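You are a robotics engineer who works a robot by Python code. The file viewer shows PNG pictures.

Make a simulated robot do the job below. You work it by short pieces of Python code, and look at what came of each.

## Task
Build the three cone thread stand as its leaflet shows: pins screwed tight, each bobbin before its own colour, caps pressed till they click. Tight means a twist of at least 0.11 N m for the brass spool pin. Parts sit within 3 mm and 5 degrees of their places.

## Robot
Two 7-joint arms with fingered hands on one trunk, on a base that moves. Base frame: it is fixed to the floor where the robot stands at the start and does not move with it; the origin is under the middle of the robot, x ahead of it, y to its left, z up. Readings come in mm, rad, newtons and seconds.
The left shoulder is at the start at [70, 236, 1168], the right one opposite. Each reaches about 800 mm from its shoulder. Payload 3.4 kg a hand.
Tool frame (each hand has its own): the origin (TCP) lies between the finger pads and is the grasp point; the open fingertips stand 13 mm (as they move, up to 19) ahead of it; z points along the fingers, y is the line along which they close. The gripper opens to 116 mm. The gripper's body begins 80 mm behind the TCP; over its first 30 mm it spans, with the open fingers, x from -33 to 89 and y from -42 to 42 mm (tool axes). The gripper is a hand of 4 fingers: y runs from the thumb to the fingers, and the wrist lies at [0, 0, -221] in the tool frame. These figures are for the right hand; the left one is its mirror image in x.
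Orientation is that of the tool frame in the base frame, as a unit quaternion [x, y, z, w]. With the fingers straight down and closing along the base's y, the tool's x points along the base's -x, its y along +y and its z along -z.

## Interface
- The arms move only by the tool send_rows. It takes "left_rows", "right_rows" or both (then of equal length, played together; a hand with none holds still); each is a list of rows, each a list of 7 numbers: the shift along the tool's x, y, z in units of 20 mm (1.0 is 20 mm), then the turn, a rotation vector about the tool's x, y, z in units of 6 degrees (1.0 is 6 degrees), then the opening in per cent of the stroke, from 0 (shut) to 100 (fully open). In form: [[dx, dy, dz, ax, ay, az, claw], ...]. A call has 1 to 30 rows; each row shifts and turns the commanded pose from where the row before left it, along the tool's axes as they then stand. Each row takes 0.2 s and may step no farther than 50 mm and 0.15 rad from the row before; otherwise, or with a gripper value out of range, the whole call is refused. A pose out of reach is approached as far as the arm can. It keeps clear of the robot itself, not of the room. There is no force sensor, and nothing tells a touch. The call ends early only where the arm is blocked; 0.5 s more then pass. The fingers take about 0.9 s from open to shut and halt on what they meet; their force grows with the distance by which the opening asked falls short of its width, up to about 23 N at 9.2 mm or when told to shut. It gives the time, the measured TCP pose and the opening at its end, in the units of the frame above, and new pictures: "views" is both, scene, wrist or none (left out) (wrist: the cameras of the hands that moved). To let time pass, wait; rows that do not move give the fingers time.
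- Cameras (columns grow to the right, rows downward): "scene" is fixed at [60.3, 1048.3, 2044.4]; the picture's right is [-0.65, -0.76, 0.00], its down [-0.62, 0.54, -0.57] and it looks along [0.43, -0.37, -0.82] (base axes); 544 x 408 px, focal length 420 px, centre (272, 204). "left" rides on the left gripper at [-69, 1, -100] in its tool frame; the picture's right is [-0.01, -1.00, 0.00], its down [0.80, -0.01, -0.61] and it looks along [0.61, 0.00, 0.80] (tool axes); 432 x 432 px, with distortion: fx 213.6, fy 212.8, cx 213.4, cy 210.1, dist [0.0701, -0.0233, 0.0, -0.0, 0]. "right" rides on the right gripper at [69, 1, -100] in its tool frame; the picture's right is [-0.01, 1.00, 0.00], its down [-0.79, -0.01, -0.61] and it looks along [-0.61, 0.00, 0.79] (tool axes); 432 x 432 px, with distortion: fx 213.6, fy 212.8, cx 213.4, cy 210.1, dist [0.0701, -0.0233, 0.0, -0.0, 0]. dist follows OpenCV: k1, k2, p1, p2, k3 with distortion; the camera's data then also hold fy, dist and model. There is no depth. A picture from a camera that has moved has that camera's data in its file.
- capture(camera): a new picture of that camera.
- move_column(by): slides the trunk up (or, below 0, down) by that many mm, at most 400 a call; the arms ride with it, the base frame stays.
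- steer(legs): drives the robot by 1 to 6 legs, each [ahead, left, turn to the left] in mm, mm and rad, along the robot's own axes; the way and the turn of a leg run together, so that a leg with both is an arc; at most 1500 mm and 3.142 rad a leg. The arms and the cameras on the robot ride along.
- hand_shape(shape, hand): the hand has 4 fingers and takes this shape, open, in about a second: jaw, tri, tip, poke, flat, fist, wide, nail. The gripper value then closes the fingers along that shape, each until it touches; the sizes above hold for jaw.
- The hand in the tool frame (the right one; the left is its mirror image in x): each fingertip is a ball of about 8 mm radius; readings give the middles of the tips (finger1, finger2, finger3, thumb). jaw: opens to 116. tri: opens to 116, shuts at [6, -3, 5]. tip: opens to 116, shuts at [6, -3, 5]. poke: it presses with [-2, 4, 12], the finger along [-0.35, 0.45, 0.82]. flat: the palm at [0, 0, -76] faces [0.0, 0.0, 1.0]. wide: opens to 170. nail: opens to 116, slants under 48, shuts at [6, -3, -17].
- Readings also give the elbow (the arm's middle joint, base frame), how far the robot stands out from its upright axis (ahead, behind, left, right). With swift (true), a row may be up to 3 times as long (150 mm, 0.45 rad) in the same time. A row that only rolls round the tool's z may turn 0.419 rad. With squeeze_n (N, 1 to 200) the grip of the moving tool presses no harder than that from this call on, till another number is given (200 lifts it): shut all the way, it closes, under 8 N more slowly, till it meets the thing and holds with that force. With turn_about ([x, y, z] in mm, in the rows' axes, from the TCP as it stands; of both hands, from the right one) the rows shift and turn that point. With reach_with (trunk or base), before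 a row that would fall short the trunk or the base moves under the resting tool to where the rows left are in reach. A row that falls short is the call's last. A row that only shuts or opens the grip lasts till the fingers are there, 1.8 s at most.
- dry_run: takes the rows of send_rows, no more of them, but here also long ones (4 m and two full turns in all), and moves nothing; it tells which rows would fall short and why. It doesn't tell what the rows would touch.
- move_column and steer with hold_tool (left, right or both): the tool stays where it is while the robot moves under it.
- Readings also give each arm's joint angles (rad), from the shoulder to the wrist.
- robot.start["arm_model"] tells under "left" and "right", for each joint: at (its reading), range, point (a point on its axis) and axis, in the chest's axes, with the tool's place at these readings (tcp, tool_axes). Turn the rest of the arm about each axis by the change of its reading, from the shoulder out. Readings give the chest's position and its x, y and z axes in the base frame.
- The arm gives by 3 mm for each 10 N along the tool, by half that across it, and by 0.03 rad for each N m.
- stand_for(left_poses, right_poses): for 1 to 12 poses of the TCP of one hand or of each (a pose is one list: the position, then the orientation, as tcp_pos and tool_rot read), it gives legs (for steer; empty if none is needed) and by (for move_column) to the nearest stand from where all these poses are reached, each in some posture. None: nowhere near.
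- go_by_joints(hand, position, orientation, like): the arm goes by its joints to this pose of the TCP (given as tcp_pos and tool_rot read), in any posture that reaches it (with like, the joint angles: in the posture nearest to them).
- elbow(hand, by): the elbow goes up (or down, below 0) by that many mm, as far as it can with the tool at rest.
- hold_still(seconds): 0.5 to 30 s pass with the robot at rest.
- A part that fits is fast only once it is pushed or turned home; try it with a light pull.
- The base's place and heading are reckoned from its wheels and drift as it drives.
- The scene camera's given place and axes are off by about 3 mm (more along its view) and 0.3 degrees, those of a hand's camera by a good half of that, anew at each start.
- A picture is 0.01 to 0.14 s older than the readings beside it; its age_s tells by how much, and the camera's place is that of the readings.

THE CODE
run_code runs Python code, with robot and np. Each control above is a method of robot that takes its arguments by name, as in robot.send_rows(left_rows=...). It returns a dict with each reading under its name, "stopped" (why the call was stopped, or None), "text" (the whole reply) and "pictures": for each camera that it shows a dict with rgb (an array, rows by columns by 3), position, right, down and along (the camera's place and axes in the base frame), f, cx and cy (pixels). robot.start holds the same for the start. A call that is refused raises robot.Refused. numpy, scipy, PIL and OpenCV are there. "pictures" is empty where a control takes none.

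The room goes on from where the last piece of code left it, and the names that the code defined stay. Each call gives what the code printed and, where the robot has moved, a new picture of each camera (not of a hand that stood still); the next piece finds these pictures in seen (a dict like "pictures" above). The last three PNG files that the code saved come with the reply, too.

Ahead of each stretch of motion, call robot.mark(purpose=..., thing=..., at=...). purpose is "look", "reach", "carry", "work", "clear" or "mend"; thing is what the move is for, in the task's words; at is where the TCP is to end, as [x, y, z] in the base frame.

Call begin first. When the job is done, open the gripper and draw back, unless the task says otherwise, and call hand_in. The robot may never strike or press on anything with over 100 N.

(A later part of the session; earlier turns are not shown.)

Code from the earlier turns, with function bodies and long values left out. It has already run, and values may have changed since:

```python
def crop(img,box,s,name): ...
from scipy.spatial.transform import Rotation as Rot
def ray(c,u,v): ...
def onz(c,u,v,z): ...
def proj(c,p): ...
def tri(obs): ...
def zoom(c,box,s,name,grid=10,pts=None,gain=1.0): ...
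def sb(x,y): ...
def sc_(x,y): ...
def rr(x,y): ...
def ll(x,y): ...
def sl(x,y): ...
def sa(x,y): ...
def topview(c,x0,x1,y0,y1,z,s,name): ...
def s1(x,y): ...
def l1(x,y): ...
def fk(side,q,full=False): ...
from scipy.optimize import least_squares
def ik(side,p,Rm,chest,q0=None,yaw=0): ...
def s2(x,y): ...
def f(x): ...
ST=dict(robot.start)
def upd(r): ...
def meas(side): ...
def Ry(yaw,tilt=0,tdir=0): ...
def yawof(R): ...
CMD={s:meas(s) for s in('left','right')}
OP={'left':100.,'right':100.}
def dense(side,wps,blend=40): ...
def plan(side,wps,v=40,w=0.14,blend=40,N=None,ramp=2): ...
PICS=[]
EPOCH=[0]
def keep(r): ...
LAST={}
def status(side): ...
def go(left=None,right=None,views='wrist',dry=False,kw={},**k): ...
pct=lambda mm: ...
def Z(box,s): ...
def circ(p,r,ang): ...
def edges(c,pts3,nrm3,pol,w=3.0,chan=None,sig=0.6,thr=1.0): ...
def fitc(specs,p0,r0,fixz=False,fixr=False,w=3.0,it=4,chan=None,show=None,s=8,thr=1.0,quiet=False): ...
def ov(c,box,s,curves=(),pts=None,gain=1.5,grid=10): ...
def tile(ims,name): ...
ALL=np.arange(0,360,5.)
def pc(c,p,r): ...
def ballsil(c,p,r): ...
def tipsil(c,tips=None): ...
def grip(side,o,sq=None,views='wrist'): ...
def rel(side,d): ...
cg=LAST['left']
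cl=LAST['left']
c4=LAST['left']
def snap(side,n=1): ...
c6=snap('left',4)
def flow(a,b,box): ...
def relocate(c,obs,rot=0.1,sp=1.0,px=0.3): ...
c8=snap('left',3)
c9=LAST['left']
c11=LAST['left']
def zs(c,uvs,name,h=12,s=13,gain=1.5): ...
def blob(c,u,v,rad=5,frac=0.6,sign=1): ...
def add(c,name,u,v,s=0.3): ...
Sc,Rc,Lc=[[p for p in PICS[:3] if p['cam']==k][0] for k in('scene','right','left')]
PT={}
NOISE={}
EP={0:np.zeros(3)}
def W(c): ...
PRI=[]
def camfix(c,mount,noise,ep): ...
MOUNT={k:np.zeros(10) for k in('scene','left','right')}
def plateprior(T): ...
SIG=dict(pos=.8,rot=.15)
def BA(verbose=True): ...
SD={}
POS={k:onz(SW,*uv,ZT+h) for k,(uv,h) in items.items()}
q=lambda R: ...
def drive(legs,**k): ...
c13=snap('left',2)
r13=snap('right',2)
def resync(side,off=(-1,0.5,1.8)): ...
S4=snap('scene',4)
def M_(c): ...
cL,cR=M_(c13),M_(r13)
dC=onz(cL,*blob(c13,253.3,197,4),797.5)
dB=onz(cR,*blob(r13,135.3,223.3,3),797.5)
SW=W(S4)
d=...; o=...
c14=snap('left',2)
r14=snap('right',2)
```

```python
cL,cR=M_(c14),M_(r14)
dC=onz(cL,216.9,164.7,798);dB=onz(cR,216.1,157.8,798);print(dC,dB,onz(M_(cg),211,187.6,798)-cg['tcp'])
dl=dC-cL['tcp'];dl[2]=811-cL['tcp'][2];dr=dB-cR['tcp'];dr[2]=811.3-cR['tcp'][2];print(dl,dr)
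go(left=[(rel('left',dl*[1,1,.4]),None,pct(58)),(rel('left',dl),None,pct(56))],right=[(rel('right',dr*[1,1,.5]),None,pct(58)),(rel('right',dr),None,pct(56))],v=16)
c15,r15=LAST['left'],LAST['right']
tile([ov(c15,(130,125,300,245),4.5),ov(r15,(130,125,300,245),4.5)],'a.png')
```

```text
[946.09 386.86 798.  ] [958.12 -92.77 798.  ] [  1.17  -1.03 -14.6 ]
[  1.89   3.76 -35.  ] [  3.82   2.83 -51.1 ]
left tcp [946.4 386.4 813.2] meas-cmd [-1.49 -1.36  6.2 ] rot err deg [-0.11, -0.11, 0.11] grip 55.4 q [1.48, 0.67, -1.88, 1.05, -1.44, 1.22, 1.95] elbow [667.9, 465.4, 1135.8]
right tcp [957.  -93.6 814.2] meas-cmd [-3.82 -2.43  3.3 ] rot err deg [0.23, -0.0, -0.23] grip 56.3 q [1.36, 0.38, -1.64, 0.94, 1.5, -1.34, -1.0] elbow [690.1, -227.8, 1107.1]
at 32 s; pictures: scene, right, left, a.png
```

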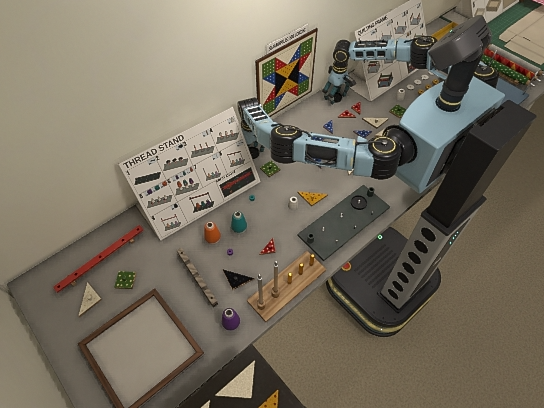

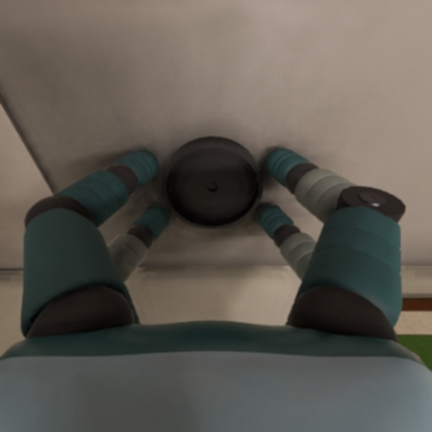

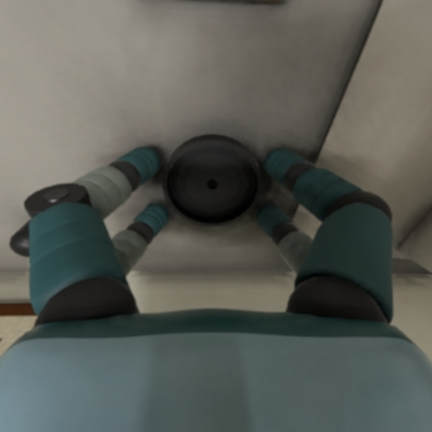

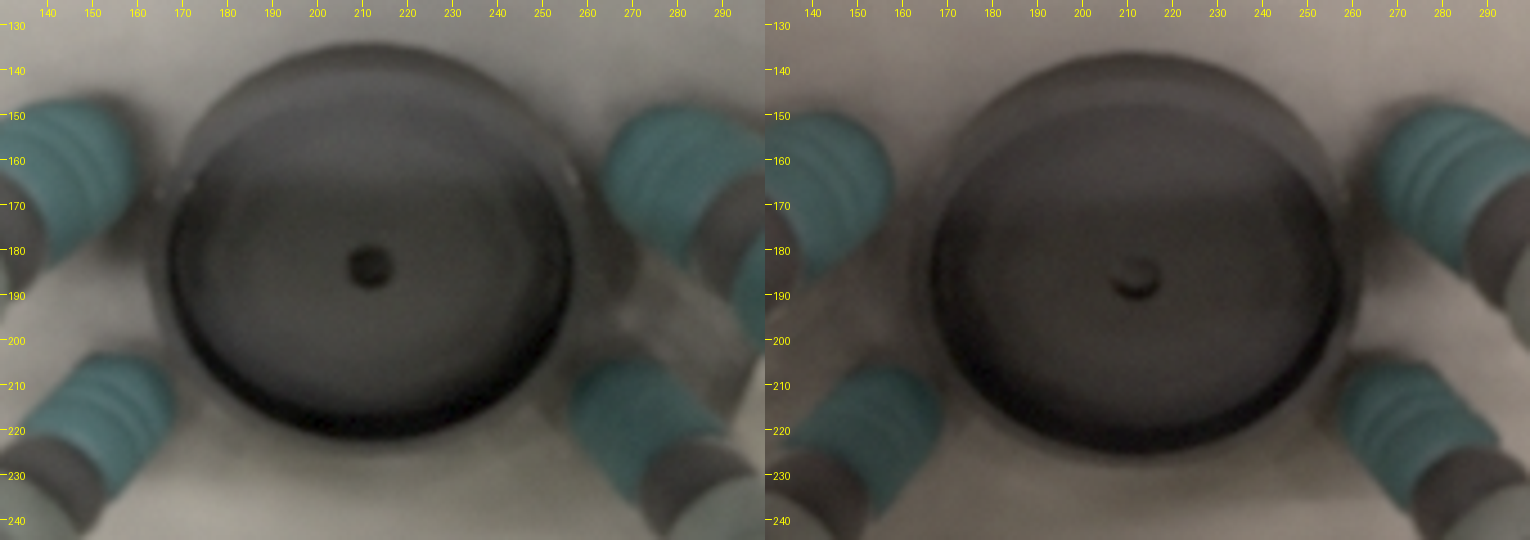

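```python
def grip2(ol,or_,sq=None,views='wrist'):
    k=dict(left_rows=[[0,0,0,0,0,0,float(ol)]],right_rows=[[0,0,0,0,0,0,float(or_)]])
    if sq: k['squeeze_n']=sq
    if views: k['views']=views
    r=upd(robot.send_rows(**k));OP['left']=float(ol);OP['right']=float(or_);keep(r);status('left');status('right');return r
go(left=[(rel('left',[-2,0,0.5]),)],right=[(rel('right',[-1,0,0.5]),)],views=None)
grip2(0,0,sq=8); c16,r16=LAST['left'],LAST['right']
robot.mark(purpose='carry',thing='felt discs (the two far ones)',at=[508,432,826])
go(left=[(rel('left',[0,0,25]),)],right=[(rel('right',[0,0,25]),)],v=12); c17,r17=LAST['left'],LAST['right']
tile([ov(c,(150,125,275,240),3.2) for c in(c16,c17,r16,r17)],'a.png')
print(ST['left_fingertips'],ST['right_fingertips'])
```

```text
left tcp [944.7 387.4 813.2] meas-cmd [-1.19 -0.36  5.7 ] rot err deg [-0.11, 0.0, 0.11] grip 56.3 q [1.49, 0.68, -1.88, 1.07, -1.45, 1.22, 1.96] elbow [665.9, 467.3, 1136.7]
right tcp [956.4 -92.6 814.4] meas-cmd [-3.42 -1.43  3.  ] rot err deg [0.23, -0.0, -0.11] grip 56.2 q [1.37, 0.39, -1.64, 0.96, 1.5, -1.34, -0.99] elbow [692.6, -231.5, 1108.5]
left tcp [944.5 387.1 813.7] meas-cmd [-1.39 -0.66  6.2 ] rot err deg [-0.11, 0.0, 0.11] grip 42.9 q [1.49, 0.68, -1.88, 1.07, -1.45, 1.22, 1.96] elbow [665.9, 467.3, 1136.7]
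right tcp [955.7 -92.4 813.4] meas-cmd [-4.12 -1.23  2.  ] rot err deg [0.0, 0.0, -0.11] grip 44.7 q [1.37, 0.39, -1.64, 0.96, 1.5, -1.34, -0.99] elbow [692.6, -231.5, 1108.5]
left tcp [943.5 386.1 836.9] meas-cmd [-2.39 -1.66  4.4 ] rot err deg [0.0, 0.23, 0.11] grip 42.0 q [1.54, 0.7, -1.87, 1.12, -1.45, 1.27, 1.98] elbow [661.6, 473.0, 1147.0]
right tcp [955.8 -92.3 837.9] meas-cmd [-4.02 -1.13  1.5 ] rot err deg [0.11, -0.0, -0.11] grip 41.5 q [1.4, 0.42, -1.62, 1.01, 1.5, -1.38, -0.96] elbow [689.5, -237.3, 1117.3]
[[-19.4, 29.6, 4.6], [19.4, 28.8, 4.3], [19.8, -27.4, 3.7], [-19.1, -28.5, 3.5]] [[19.3, 29.3, 5.2], [-19.0, 28.8, 3.9], [-20.0, -28.0, 4.1], [19.2, -28.2, 4.6]]
at 36 s; pictures: scene, right, left, a.png
```

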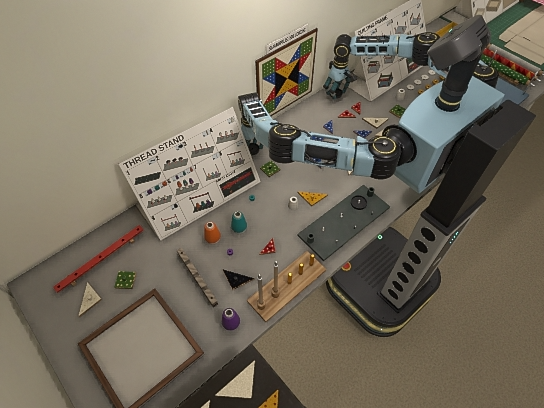

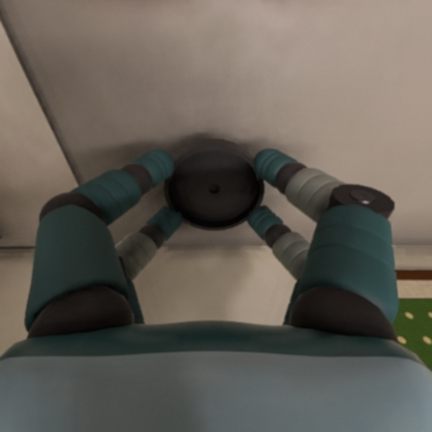

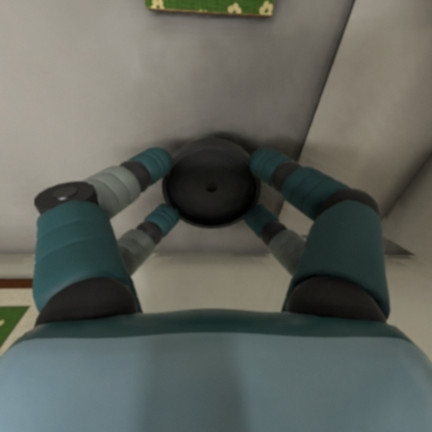

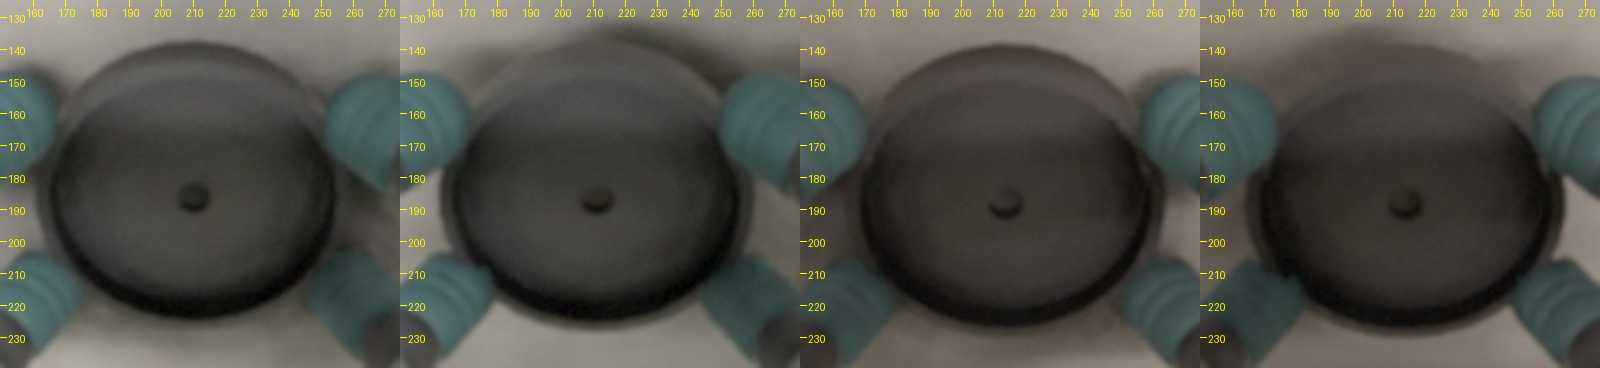

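```python
go(left=[([938,335,848],),([880,322,885],),([780,317,891],)],right=[([945,-88,880],),([760,10,900],)],views=None,v=35,blend=25)
r=drive([[-245,117,0.006]])
resync('left',(-1,0,2.5));resync('right',(-2,-1,1))
c18=snap('left',2);r18=snap('right',2)
```

```text
left tcp [778.5 316.7 895.2] meas-cmd [-1.5 -0.3  4.2] rot err deg [0.0, -0.11, 0.11] grip 42.0 q [1.78, 1.08, -1.95, 2.08, -1.58, 1.35, 2.56] elbow [588.8, 544.2, 1186.3]
right tcp [755.1   8.7 900.4] meas-cmd [-4.9 -1.3  0.4] rot err deg [-0.0, -0.11, -0.23] grip 41.5 q [1.51, 0.6, -1.63, 2.0, 1.48, -1.5, -0.17] elbow [673.9, -285.1, 1150.6]
base [125.3 201.3  -0. ] stopped None
left tcp [537.8 434.  894.7] meas-cmd [ 1.29 -0.57  3.7 ] rot err deg [-0.12, 0.23, -0.0] grip 42.2 q [1.78, 1.08, -1.95, 2.08, -1.58, 1.35, 2.56] elbow [348.4, 664.2, 1182.9]
right tcp [519.1 127.2 901.1] meas-cmd [ 0.75 -0.26  1.1 ] rot err deg [0.11, 0.0, -0.23] grip 41.4 q [1.51, 0.6, -1.63, 2.0, 1.48, -1.5, -0.17] elbow [441.4, -165.3, 1147.9]
at 41 s; pictures: scene, right, left
```

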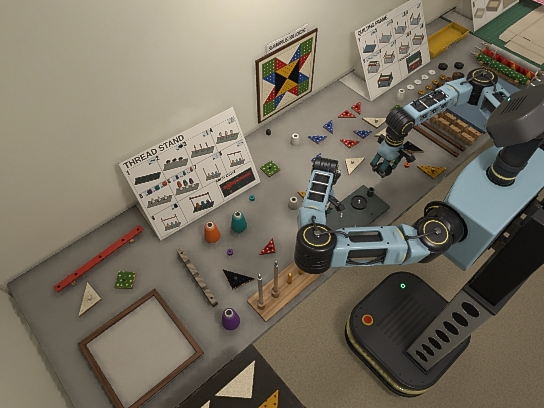

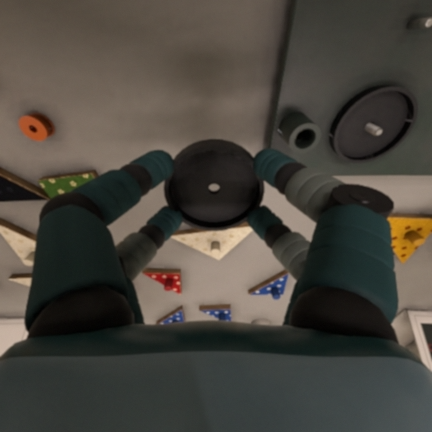

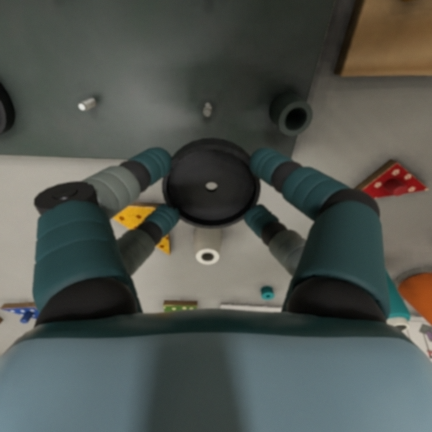

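```python
def ring(c,name,r,pol,ang=ALL,w=3,z=None,**k):
    "pixel of the centre of a circle near the model point"
    cw=W(c);p=PT[name].copy() if isinstance(name,str) else np.array(name,float)
    x=fitc([(cw,ang,pol)],p,r,fixz=True,w=w,quiet=True,**k);return tuple(proj(cw,x[:3])),x
o18={'stud1':(207.3,112.5),'stud2':blob(c18,82,106,6,.7),'sockL':blob(c18,296,118,12,.5,-1)}
or18={'stud3':(378.5,131.5),'sockR':blob(r18,307,137,11,.5,-1),'peg3':(429,22)}
zs(c18,list(o18.values())+[(211,187)]+[(r18,*v) for v in or18.values()]+[(r18,214,188)],'a.png',h=14,s=11,gain=1.8)
print(o18,or18)
```

```text
{'stud1': (207.3, 112.5), 'stud2': (81.35799481901562, 106.44815374921237), 'sockL': (295.2924466750313, 117.91228633593192)} {'stud3': (378.5, 131.5), 'sockR': (304.64963174507733, 138.04903051255064), 'peg3': (429, 22)}
at 41 s; pictures: a.png
```

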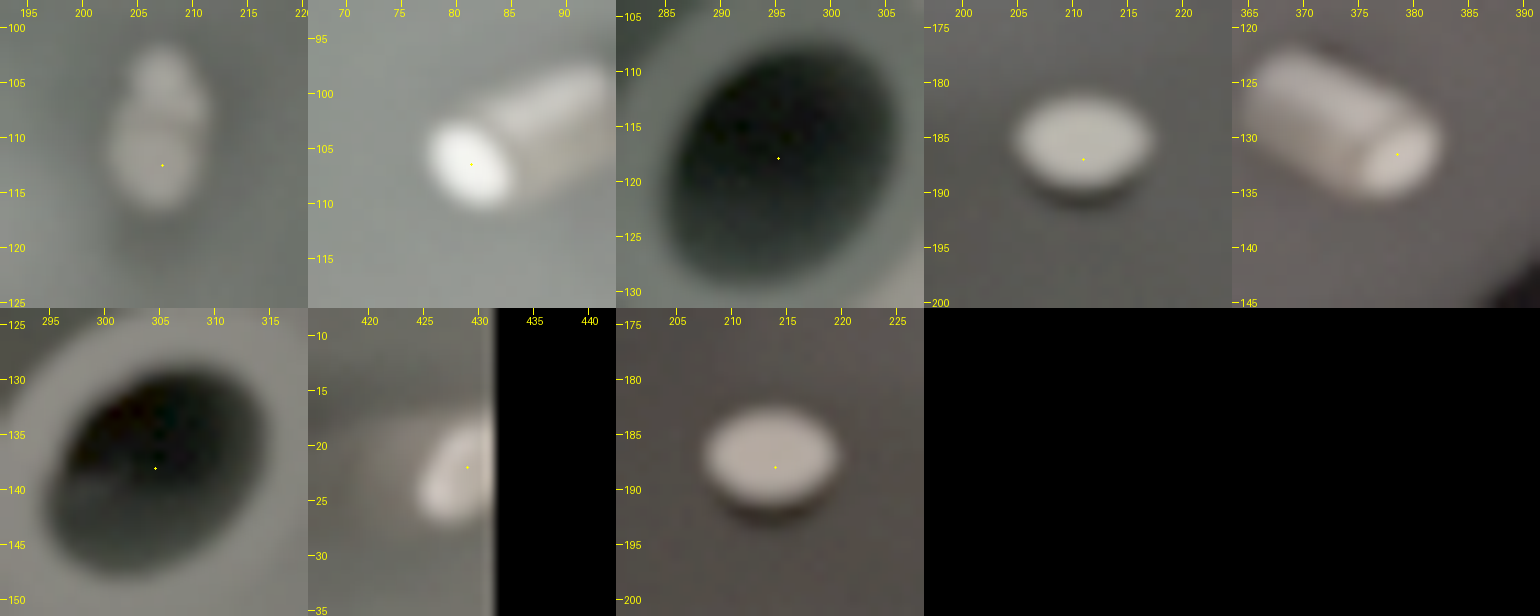

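```python
add(c18,'stud1',207.0,112.9,.3);add(c18,'stud2',*o18['stud2'],.2);add(c18,'sockL',295.2,118.5,.4)
add(r18,'stud3',378.7,131.6,.3);add(r18,'sockR',304.8,138.6,.4);add(r18,'peg3',429.2,21.6,.7)
BA()
def fitm(specs,x0,free,w=2.5,it=4,show=None,chan=None,thr=1.0,s=None):
    "specs: (camera, angles, polarity, fn(x)->(centre,radius))"
    x=np.array(x0,float)
    for i in range(it):
        obs=[]
        for c,ang,pol,fn in specs:
            ang=np.asarray(ang,float);p,r=fn(x);e,n,ok=edges(c,circ(p,r,ang),circ([0,0,0],1,ang),pol,w if i<2 else min(w,1.3),chan,thr=thr);obs.append((c,ang[ok],e[ok],n[ok],fn))
        def f(y):
            xx=x.copy();xx[free]=y
            return np.concatenate([((np.atleast_2d(proj(c,circ(*fn(xx),a)))-e)*n).sum(1) for c,a,e,n,fn in obs if len(a)])
        R_=least_squares(f,x[free],loss='soft_l1',f_scale=.25);x[free]=R_.x
    print('fit',np.round(x,2).tolist(),'rms',round(float(np.sqrt(np.mean(R_.fun**2))),2),'n',len(R_.fun))
    if show is not None:
        cs=[]
        for o in obs:
            if not any(o[0] is k for k in cs): cs.append(o[0])
        for c in cs:
            cur=[pc(c,*o[4](x)) for o in obs if o[0] is c];uv=np.vstack(cur);lo=np.floor(uv.min(0)-8).astype(int);hi=np.ceil(uv.max(0)+8).astype(int)
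            show.append(ov(c,(lo[0],lo[1],hi[0],hi[1]),(s or 400)/max(hi-lo),cur,np.vstack([o[2] for o in obs if o[0] is c])))
    return x
def T_(c):
    "camera in a frame at the TCP with the base's axes levelled to the tool"
    d=M_(c);Q=Ry(round(yawof(d['R']),6))@d['R'].T
    e=dict(d);e['position']=Q@(d['position']-d['tcp'])
    for k in('right','down','along'): e[k]=Q@d[k]
    e['tcp']=np.zeros(3);e['R']=Q@d['R'];return e
top=lambda x:(x[:3]+[0,0,x[4]],x[3]);bot=lambda x:(x[:3],x[3])
far=np.r_[-36:37:3.,-100:-75:3.,76:100:3.];near=np.arange(146,215,3.)
sh=[]
for c in (cl,c17,r17):
    t=T_(c);fitm([(t,far,1,top),(t,near,1,bot)],[0,-1,-17,29.5,7],[0,1,2,4],w=1.6,show=sh)
tile(sh,'a.png')
w11=W(c11);print('stud3 - tcp at seat',PT['stud3']-w11['tcp'],PT['cNR'][2]-w11['tcp'][2])
for c in(c18,r18): print(W(c)['tcp'],yawof(W(c)['R']))
for k in('stud1','stud2','stud3','sockL','cNR'): print(k,PT[k])
```

```text
chi2 51.62732440164836 dof 102
scene [-0.    1.81 -2.02 -0.34  0.06 -0.    0.    0.    0.    0.  ]
left [ 0.49  1.6   0.06  0.02  0.02  0.14  0.47 -0.33  0.35  0.18]
right [-1.2  -0.48  1.7   0.01  0.02  0.13  0.38 -0.38 -0.13  0.59]
epochs {0: array([0., 0., 0.]), 1: array([0., 0., 0.]), 2: array([-1.  ,  2.13,  0.14])}
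fit [0.57, -0.59, -23.43, 29.5, 12.8] rms 0.49 n 54
fit [5.84, -1.18, -33.81, 29.5, 19.54] rms 0.42 n 39
fit [0.71, -0.45, -18.77, 29.5, 10.43] rms 0.22 n 60
stud3 - tcp at seat [ 0.18 -0.26  1.99] -16.83508851231602
[536.01 435.28 894.77] 0.7642609323095093
[518.54 129.25 901.25] -179.6272024116056
stud1 [507.87 431.86 827.86]
stud2 [506.92 344.04 827.86]
stud3 [505.99 256.22 827.86]
sockL [508.5  491.95 840.51]
cNR [423.88 181.66 809.04]
at 41 s; pictures: a.png
```

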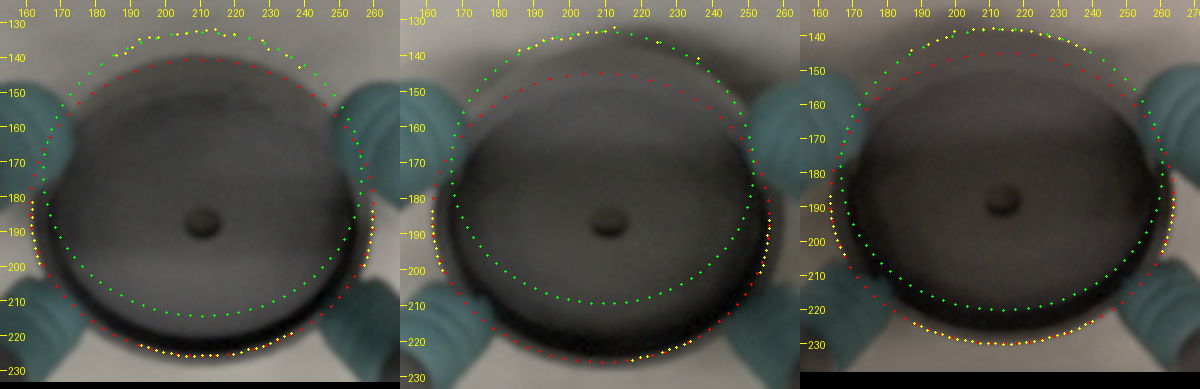

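```python
sh=[]
for c in (c4,c9,c18,r18):
    t=T_(c);fitm([(t,np.r_[-36:37:3.],1,top),(t,np.r_[-97:-72:2.,73:98:2.],1,top)],[0,-1,-17,26.7,8],[0,1,2],w=1.8,show=sh,thr=.5)
tile(sh,'a.png')
tile([ov(c,(155,130,270,235),3.4,gain=2.2) for c in (c4,c9,c18,r18)],'b.png')
```

```text
fit [6.03, -0.16, -15.39, 26.7, 8.0] rms 0.32 n 42
fit [2.09, -0.03, -16.4, 26.7, 8.0] rms 0.19 n 51
fit [-39.82, -17.39, 55.94, 26.7, 8.0] rms 0.61 n 12
fit [0.16, -0.4, -15.4, 26.7, 8.0] rms 0.15 n 39
at 41 s; pictures: a.png, b.png
```

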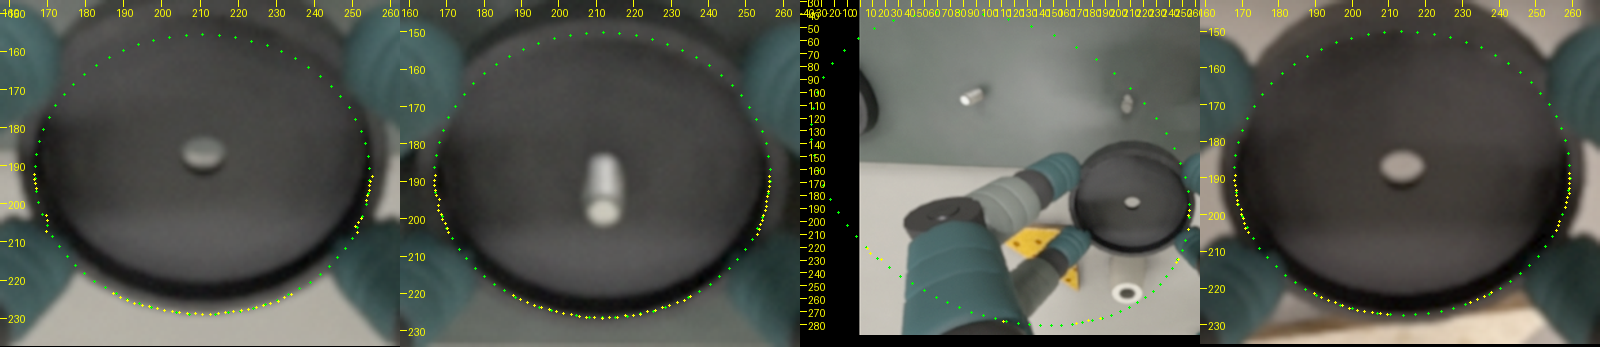

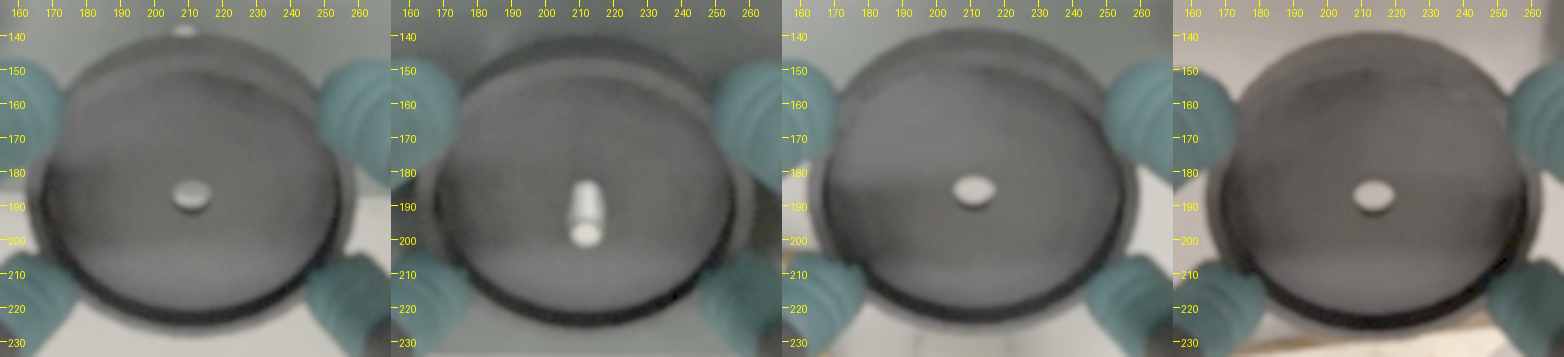

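```python
def toward(side,c,target):
    "commanded position that brings the TCP, seen at picture c, to a world point"
    E=Rot.from_euler('z',-EP[c['epoch']][2],degrees=True).as_matrix()
    return CMD[side][0]+E@(np.array(target,float)-W(c)['tcp'])
t=toward('left',c18,[PT['stud1'][0]+1.2,PT['stud1'][1]+0.6,848])
go(left=[(t+[0,0,15],),(t,)],v=20,blend=12); c19=snap('left',3)
w=W(c19);print(w['tcp'],[ (k,proj(w,PT[k])) for k in('stud1','peg1','peg2','stud2','sockL')])
zs(c19,[(211,186.4),proj(w,PT['peg1']),proj(w,PT['stud2'])],'a.png',h=12,s=16,gain=2)
```

```text
left tcp [510.8 431.8 847.8] meas-cmd [-1.06  0.56  2.37] rot err deg [-0.11, 0.11, 0.11] grip 42.1 q [1.68, 1.1, -2.01, 2.15, -1.72, 1.26, 2.64] elbow [344.1, 666.5, 1167.2]
[509.47 433.95 847.8 ] [('stud1', array([208.76, 178.39])), ('peg1', array([210.91,  52.68])), ('peg2', array([ 8.35, 42.04])), ('stud2', array([ 65.15, 174.09])), ('sockL', array([310.72, 190.8 ]))]
at 43 s; pictures: scene, left, a.png
```

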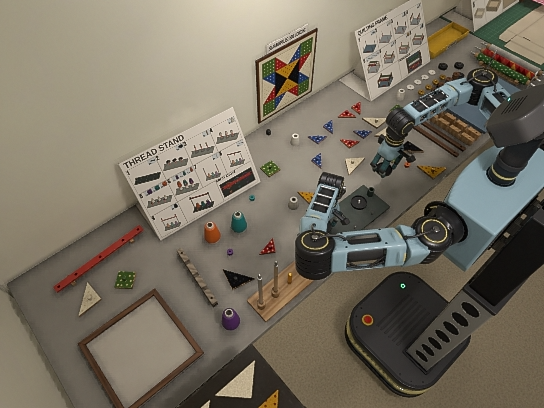

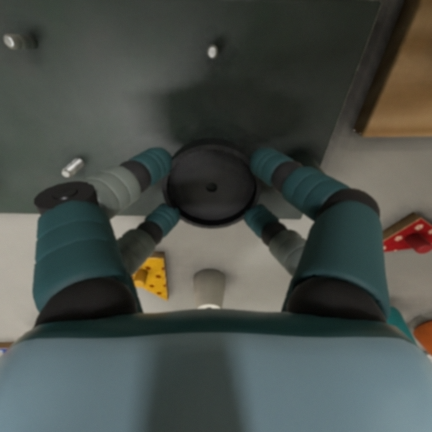

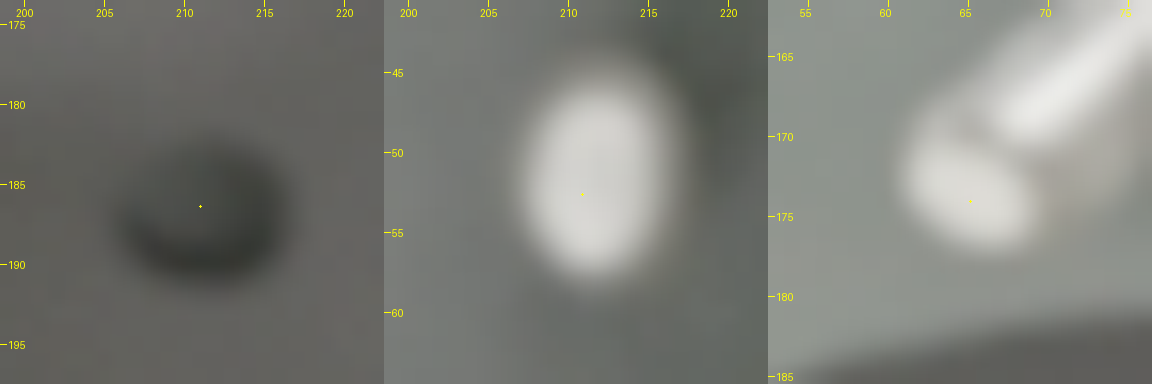

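```python
add(c19,'peg1',*blob(c19,212,52,9),.25);add(c19,'stud2',65.4,173.9,.3);add(c19,'peg2',*blob(c19,9,41,8,.7),.5)
add(c8,'stud3',211.0,184.3,.4)
BA()
for c,k in((c8,'stud3'),(c11,'stud3'),(c6,'stud3'),(c19,'stud1')):
    w=W(c);print(k,w['tcp']-PT[k],proj(w,PT[k]),'tilt',np.degrees(w['R'][:2,2]))
w=W(c19);hz=w['tcp'][2]-15;print(onz(w,211.0,186.4,hz)-PT['stud1'])
w=W(c8);hz=w['tcp'][2]-15;print(onz(w,211.6,188.3,hz)-PT['stud3'])
```

```text
chi2 57.4980493167189 dof 110
scene [-0.03  1.84 -2.17 -0.34  0.06 -0.01  0.    0.    0.    0.  ]
left [ 0.12  1.68  0.17  0.02 -0.03  0.12  0.58 -1.    0.39 -0.01]
right [-1.23 -0.55  1.6  -0.    0.02  0.12  0.38 -0.37 -0.16  0.64]
epochs {0: array([0., 0., 0.]), 1: array([0., 0., 0.]), 2: array([-0.83,  2.03,  0.16])}
stud3 [-0.49  0.75 18.88] [211.12 184.36] tilt [0.01 0.04]
stud3 [-0.32  0.39 -1.9 ] [211.87 200.86] tilt [-0.    0.12]
stud3 [ 0.66  2.73 15.9 ] [209.1  181.25] tilt [ 0.14 -0.  ]
stud1 [ 1.8   1.95 20.08] [209.11 177.94] tilt [-0.21 -0.12]
[3.19 1.27 5.08]
[0.55 0.29 3.88]
at 43 s; pictures: none, as the robot has not moved
```

```python
off={'left':[],'right':[]};rot={'left':[],'right':[]}
for c in PICS:
    if c['cam']!='scene':
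        A=np.stack([c['right'],c['down'],c['along']],1);o=c['R'].T@(c['position']-c['tcp'])
        if not off[c['cam']] or np.abs(o-off[c['cam']][-1]).max()>1e-2: off[c['cam']].append(o);rot[c['cam']].append(c['R'].T@A)
CAMT={}
for k in off:
    o=np.array(off[k]);m=Rot.from_matrix(rot[k]).mean();print(k,len(o),o.mean(0),o.std(0),np.degrees((m.inv()*Rot.from_matrix(rot[k])).as_rotvec()).std(0));CAMT[k]=(o.mean(0),m.as_matrix())
print(np.array([v for v in NOISE.values()]))
```

```text
left 20 [-69.1    0.72 -99.9 ] [0.74 0.62 0.76] [0.07 0.07 0.07]
right 6 [  69.66    0.57 -100.71] [0.9  0.96 0.95] [0.06 0.09 0.04]
[[ 0.21  0.28  0.05  0.05 -0.02 -0.01]
 [-0.06  0.09 -0.37  0.04  0.02  0.01]
 [ 0.38  0.09 -0.52 -0.05 -0.03 -0.01]
 [-0.17 -0.15  0.3   0.04 -0.03  0.04]
 [ 1.01 -0.55 -0.06 -0.01 -0.01 -0.04]
 [-0.22 -0.66 -0.46 -0.11 -0.    0.06]
 [-0.84  0.25 -0.15 -0.   -0.02 -0.09]
 [ 0.01 -0.13  0.84  0.04 -0.01 -0.08]
 [ 0.49  0.31  0.36  0.    0.   -0.09]
 [-0.66  0.39  0.12  0.12  0.06  0.07]
 [ 0.09  0.67  0.03  0.03  0.01  0.08]
 [-0.23 -0.55 -0.22  0.01  0.01 -0.02]
 [ 0.14 -0.11  0.13 -0.01  0.1  -0.02]]
at 43 s; pictures: none, as the robot has not moved
```

```python
COFF={'left':np.array([-69.,0.8,-100]),'right':np.array([69.3,0.8,-100.3])}
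def fuse(c):
    if c['cam']=='scene' or c.get('fused'): return c
    A=np.stack([c['right'],c['down'],c['along']],1);Rc2=A@CAMT[c['cam']][1].T
    R=Rot.from_matrix([Rc2,c['R']]).mean().as_matrix();t=.5*(c['tcp']+c['position']-R@COFF[c['cam']])
    c['raw']=dict(position=c['position'],A=A,tcp=c['tcp'],R=c['R'])
    c['tcp']=t;c['R']=R;c['position']=t+R@COFF[c['cam']];c['right'],c['down'],c['along']=(R@CAMT[c['cam']][1]).T;c['fused']=True;return c
for c in PICS: fuse(c)
def keep(r):
    for k,c in r.get('pictures',{}).items():
        c=dict(c);c['cam']=k;c['epoch']=EPOCH[0]
        if k!='scene': c['tcp'],c['R']=meas(k);c['tips']=np.array(ST[k+'_fingertips']);c['cmd']=CMD[k]
        c['id']=len(PICS);PICS.append(fuse(c));LAST[k]=c
def snap(side,n=2):
    cs=[robot.capture(camera=side)['pictures'][side] for i in range(n)]
    c=dict(cs[-1]);c['rgb']=np.mean([x['rgb'] for x in cs],0).round().astype(np.uint8);c['cam']=side;c['epoch']=EPOCH[0]
    if side!='scene': c['tcp'],c['R']=meas(side);c['tips']=np.array(ST[side+'_fingertips']);c['cmd']=CMD[side]
    c['id']=len(PICS);PICS.append(fuse(c));LAST[side]=c;return c
SIG.update(pos=.5,rot=.08);BA()
for c,k,h in((c8,'stud3',(211.6,188.3)),(c11,'stud3',(211.8,188.0)),(c19,'stud1',(211,186.4))):
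    w=W(c);print(k,'tcp-stud',w['tcp']-PT[k],'hole-stud',onz(w,*h,w['tcp'][2]-15)-PT[k])
for k in('stud1','stud2','stud3','peg1','peg2','peg3','sockL','sockR','cNR'): print(k,PT[k])
```

```text
chi2 67.06362755804263 dof 110
scene [ 0.11  1.71 -1.47 -0.32  0.08  0.    0.    0.    0.    0.  ]
left [ 0.05  1.85 -0.56 -0.03 -0.04  0.12  0.64 -0.99  0.45  0.02]
right [-1.67 -1.07  1.34 -0.04  0.06  0.14  0.25 -0.58 -0.44  0.56]
epochs {0: array([0., 0., 0.]), 1: array([0., 0., 0.]), 2: array([-0.5 ,  2.28,  0.14])}
stud3 tcp-stud [-1.16  0.95 16.48] hole-stud [2.14 0.33 1.48]
stud3 tcp-stud [-1.28  0.5  -2.07] hole-stud [  1.8    0.   -17.07]
stud1 tcp-stud [ 1.78  2.3  19.28] hole-stud [3.64 1.28 4.28]
stud1 [507.79 431.49 828.69]
stud2 [506.86 343.77 828.69]
stud3 [505.94 256.05 828.69]
peg1 [444.94 432.17 827.13]
peg2 [444.02 344.46 827.13]
peg3 [443.1  256.73 827.13]
sockL [508.41 491.45 841.16]
sockR [505.3  196.1  841.16]
cNR [423.78 181.52 810.05]
at 43 s; pictures: none, as the robot has not moved
```

```python
go(left=[(rel('left',[-1.8,-1.3,-1]),),(rel('left',[-1.8,-1.3,-6]),)],v=5,blend=1); c20=snap('left')
zs(c20,[(211,186.4)],'a.png',h=14,s=16,gain=2)
```

```text
left tcp [510.5 430.2 842.6] meas-cmd [0.44 0.26 3.17] rot err deg [-0.12, 0.23, -0.0] grip 42.1 q [1.67, 1.09, -2.01, 2.15, -1.73, 1.25, 2.65] elbow [344.6, 663.8, 1162.9]
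at 44 s; pictures: scene, left, a.png
```

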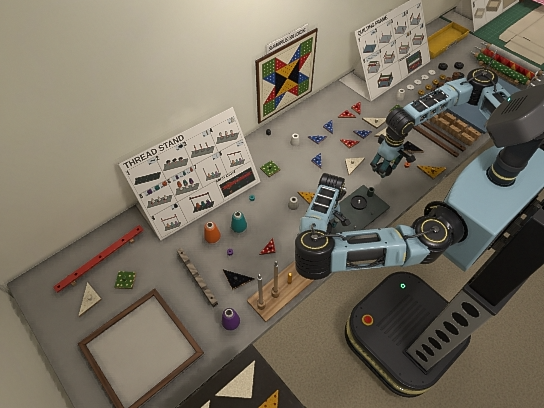

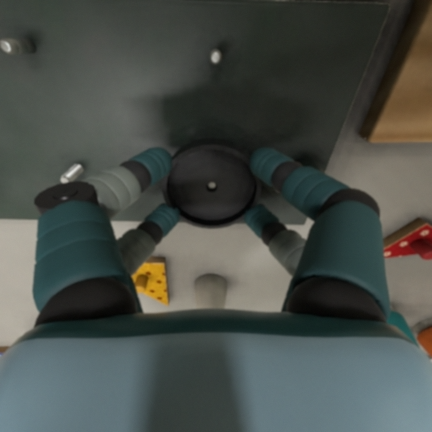

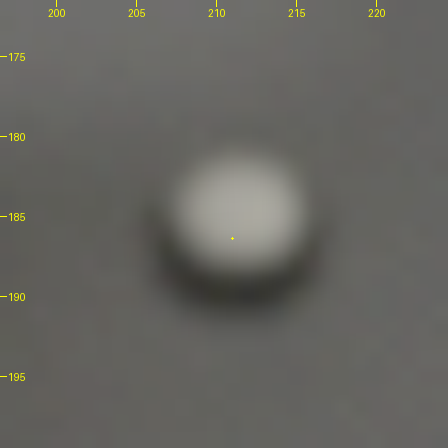

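```python
go(left=[(rel('left',[-0.3,0,-17.5]),)],v=6); c21=LAST['left']
robot.mark(purpose='clear',thing='felt disc (left one)',at=[505,432,900])
grip('left',pct(52)); c22=LAST['left']
tile([ov(c,(160,130,262,235),5,gain=2) for c in(c21,c22)],'a.png')
SW=W(S4)
for uv,b in(((275.7,261),POS['mast1 base']),((259,274.3),POS['mast2 base'])):
    o,d=ray(SW,*uv);t=(b[:2]-o[:2])@d[:2]/(d[:2]@d[:2]);print(o+t*d)
```

```text
left tcp [508.3 429.6 827.5] meas-cmd [-1.46 -0.34  5.57] rot err deg [-0.11, -0.0, -0.0] grip 42.2 q [1.63, 1.08, -2.03, 2.13, -1.77, 1.22, 2.66] elbow [349.2, 666.0, 1158.5]
left tcp [507.9 429.7 827.1] meas-cmd [-1.86 -0.24  5.17] rot err deg [0.0, 0.0, -0.0] grip 51.9 q [1.63, 1.08, -2.03, 2.13, -1.77, 1.22, 2.66] elbow [349.2, 666.0, 1158.5]
[ 438.97  706.75 1034.81]
[ 438.45  765.25 1034.61]
at 47 s; pictures: scene, left, a.png
```

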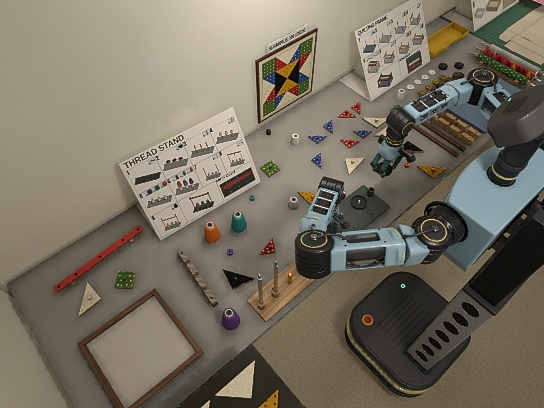

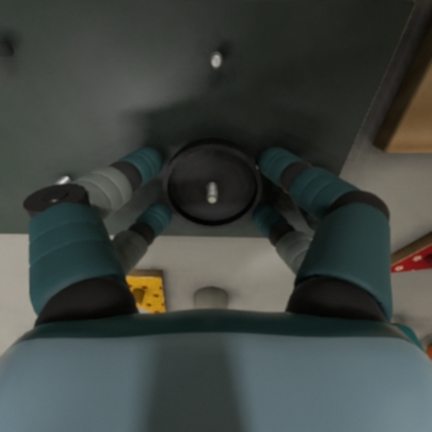

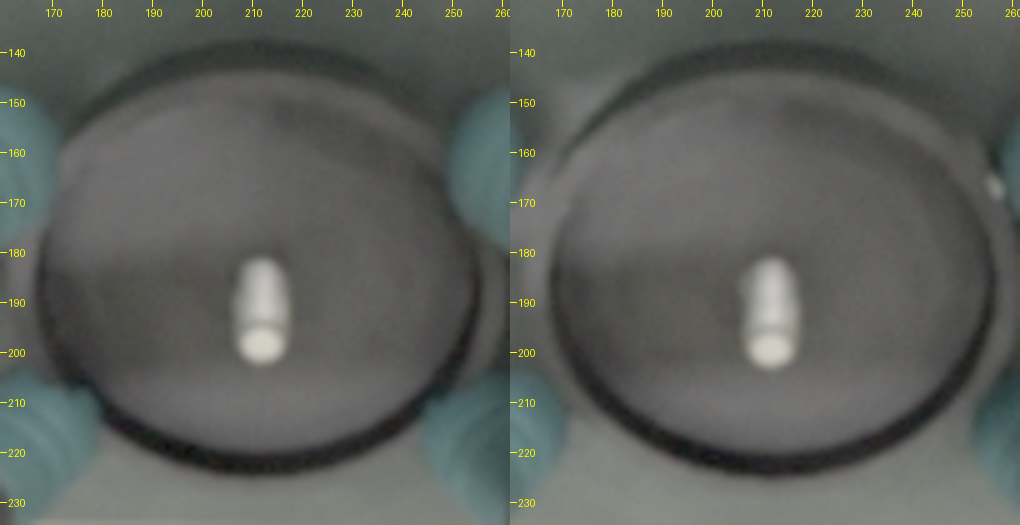

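```python
robot.mark(purpose='carry',thing='felt disc (middle one)',at=[507,344,826])
tR=toward('right',r18,[531,344,897])
go(left=[(rel('left',[0,0,70]),None,pct(56)),([475,535,950],Ry(20),pct(56))],right=[(rel('right',[3,40,0]),),(tR,)],v=35)
r23=snap('right');c23=snap('left')
w=W(r23);print(w['tcp'],[ (k,proj(w,PT[k])) for k in('stud1','stud2','stud3','peg2')])
```

```text
left tcp [474.8 534.  952.2] meas-cmd [-0.2 -1.   2.2] rot err deg [-0.13, 0.09, 0.04] grip 55.1 q [1.88, 1.57, -1.85, 2.28, -1.55, 1.6, 2.63] elbow [224.0, 707.1, 1166.3]
right tcp [530.7 340.4 896.7] meas-cmd [-3.03 -1.89  1.02] rot err deg [0.0, 0.0, -0.0] grip 41.7 q [1.47, -0.19, -1.61, 1.24, 1.48, -1.52, -0.14] elbow [455.9, 44.1, 1140.3]
[529.91 343.01 897.07] [('stud1', array([335.38, 121.93])), ('stud2', array([215.42, 122.98])), ('stud3', array([ 95.07, 120.92])), ('peg2', array([216.91,   1.35]))]
at 50 s; pictures: scene, right, left
```

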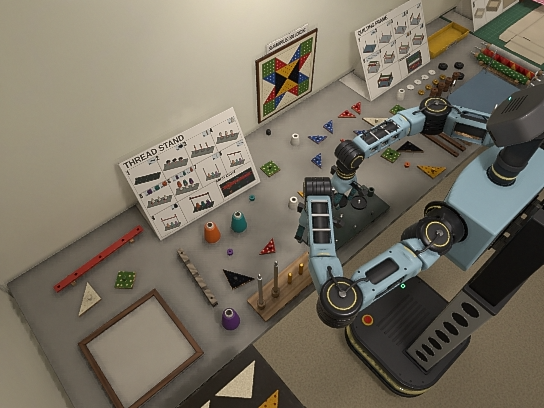

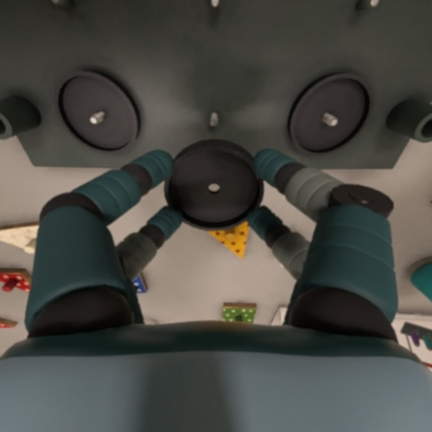

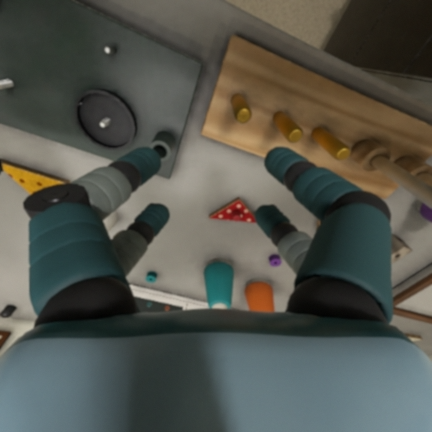

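```python
o23={'stud3':blob(r23,93.5,120.5,6,.75),'stud2':(213.6,123.2),'stud1':blob(r23,334,122,6,.75),'peg2':blob(r23,215,3,6),'peg1':blob(r23,375,2,6)}
ol23={'peg1':blob(c23,106.5,50,5,.7),'stud1':blob(c23,102,125,5,.7),'sockL':blob(c23,160.5,151.5,8,.5,-1),'pin1':(244,115),'pin2':(295.5,135),'pin3':(343.5,153.5)}
zs(r23,list(o23.values())+[(c23,*v) for v in ol23.values()],'a.png',h=12,s=12,gain=1.5)
print(o23,ol23,proj(W(c23),POS['cap']))
```

```text
{'stud3': (93.08460298791323, 119.96579214734366), 'stud2': (213.6, 123.2), 'stud1': (333.48067267460567, 121.9308818796266), 'peg2': (214.61904345147792, -0.4955834868832987), 'peg1': (373.92459730545283, -0.9249224361426244)} {'peg1': (106.81952673805142, 49.716473636562306), 'stud1': (102.01872605363985, 124.20829022988508), 'sockL': (159.78848304607413, 150.65395246141716), 'pin1': (244, 115), 'pin2': (295.5, 135), 'pin3': (343.5, 153.5)} [  5.85 312.82]
at 50 s; pictures: a.png
```

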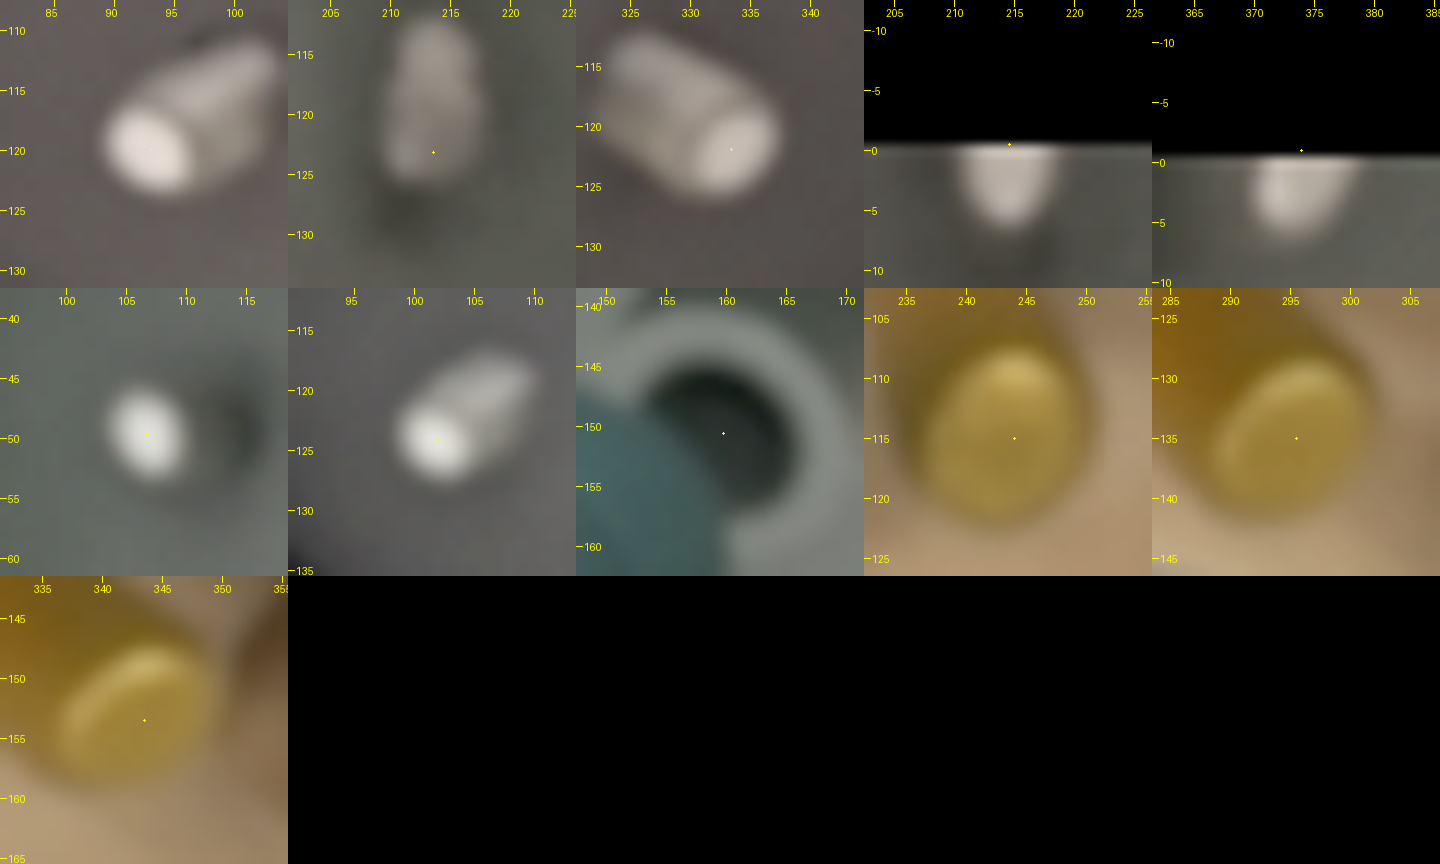

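```python
add(r23,'stud3',*o23['stud3'],.2);add(r23,'stud1',333.7,122.0,.25);add(r23,'stud2',213.4,122.1,.5);add(r23,'peg2',214.6,0.8,.7);add(r23,'peg1',374.5,0.8,.8)
add(c23,'peg1',*ol23['peg1'],.2);add(c23,'stud1',101.9,124.3,.2);add(c23,'sockL',159.4,151.4,.4)
add(c23,'pin1',243.3,115.2,.4);add(c23,'pin2',295,135.2,.4);add(c23,'pin3',343,153.3,.4)
add(Lc,'pin1',*ll(172,110),.6);add(Lc,'pin2',*ll(52,110),.6)
for k,v in dict(pin1=sb(764,478),pin2=sb(708,524),pin3=sb(651,570)).items(): add(Sc,k,*v,.5)
PRI.append(lambda T:[(T['pin1'][2]-T['pin2'][2])/.1,(T['pin1'][2]-T['pin3'][2])/.1])
BA()
for k in('stud1','stud2','stud3','pin1','pin2','pin3','cNR'): print(k,PT[k],SD[k])
w=W(c21);print('left seated: tcp-stud',w['tcp']-PT['stud1'],onz(w,211,186.4,w['tcp'][2]-12.6)-w['tcp'])
w=W(c11);print('left seated 1: tcp-stud',w['tcp']-PT['stud3'],onz(w,211.8,188,w['tcp'][2]-12.6)-w['tcp'])
w=W(r23);print('right tcp',w['tcp'],'hole',onz(w,213.7,187.9,w['tcp'][2]-12.6)-w['tcp'], 'table at grip',W(r16)['tcp'][2],W(c16)['tcp'][2],W(cg)['tcp'][2])
```

```text
chi2 76.5332966976344 dof 138
scene [-0.14  1.58 -1.51 -0.32  0.08  0.02  0.    0.    0.    0.  ]
left [ 0.2   2.05 -0.4  -0.03 -0.09  0.16  0.31 -0.95  0.7   0.03]
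right [-0.26 -1.13  1.64 -0.05  0.03  0.06  0.5  -0.36 -0.59  0.37]
epochs {0: array([0., 0., 0.]), 1: array([0., 0., 0.]), 2: array([-0.39,  2.  ,  0.17])}
res 9 left sockR [0.24 1.32]
stud1 [507.96 431.34 828.78] [0.55 0.53 1.7 ]
stud2 [506.92 343.69 828.78] [0.5  0.45 1.7 ]
stud3 [505.9  256.03 828.78] [0.51 0.44 1.7 ]
pin1 [442.55 550.65 869.73] [0.71 0.77 2.11]
pin2 [441.93 598.5  869.73] [0.78 0.95 2.11]
pin3 [441.35 646.61 869.73] [0.88 1.19 2.11]
cNR [423.83 181.58 810.16] [0.51 0.52 1.75]
left seated: tcp-stud [-0.54  0.73 -1.69] [  0.51  -1.03 -12.6 ]
left seated 1: tcp-stud [-1.25  0.47 -2.18] [  1.65  -0.49 -12.6 ]
right tcp [530.06 343.15 897.28] hole [ -0.85   0.31 -12.6 ] table at grip 813.9340982032347 813.2797270908462 812.6090020936032
at 50 s; pictures: none, as the robot has not moved
```

```python
t=toward('right',r23,PT['stud2']+[0.85,-0.3,18.5])
go(right=[(t+[0,0,15],),(t,)],v=20,blend=12); r24=snap('right',3)
w=W(r24);print(w['tcp']-PT['stud2'],[ (k,proj(w,PT[k])) for k in('stud1','peg1','peg2','stud2','stud3','peg3')])
zs(r24,[(213.7,187.9)]+[proj(w,PT[k]) for k in('peg2','stud1','stud3','peg1','peg3')],'a.png',h=12,s=12,gain=2)
```

```text
right tcp [507.6 341.2 847.1] meas-cmd [-3.85 -1.39  1.42] rot err deg [0.0, 0.0, -0.0] grip 41.7 q [1.38, -0.18, -1.68, 1.29, 1.4, -1.44, -0.08] elbow [454.5, 39.7, 1113.5]
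[ 0.2  -0.67 17.92] [('stud1', array([357.45, 184.49])), ('peg1', array([418.3 ,  57.26])), ('peg2', array([215.83,  59.36])), ('stud2', array([214.23, 184.33])), ('stud3', array([ 70.07, 182.84])), ('peg3', array([11.43, 53.63]))]
at 51 s; pictures: scene, right, a.png
```

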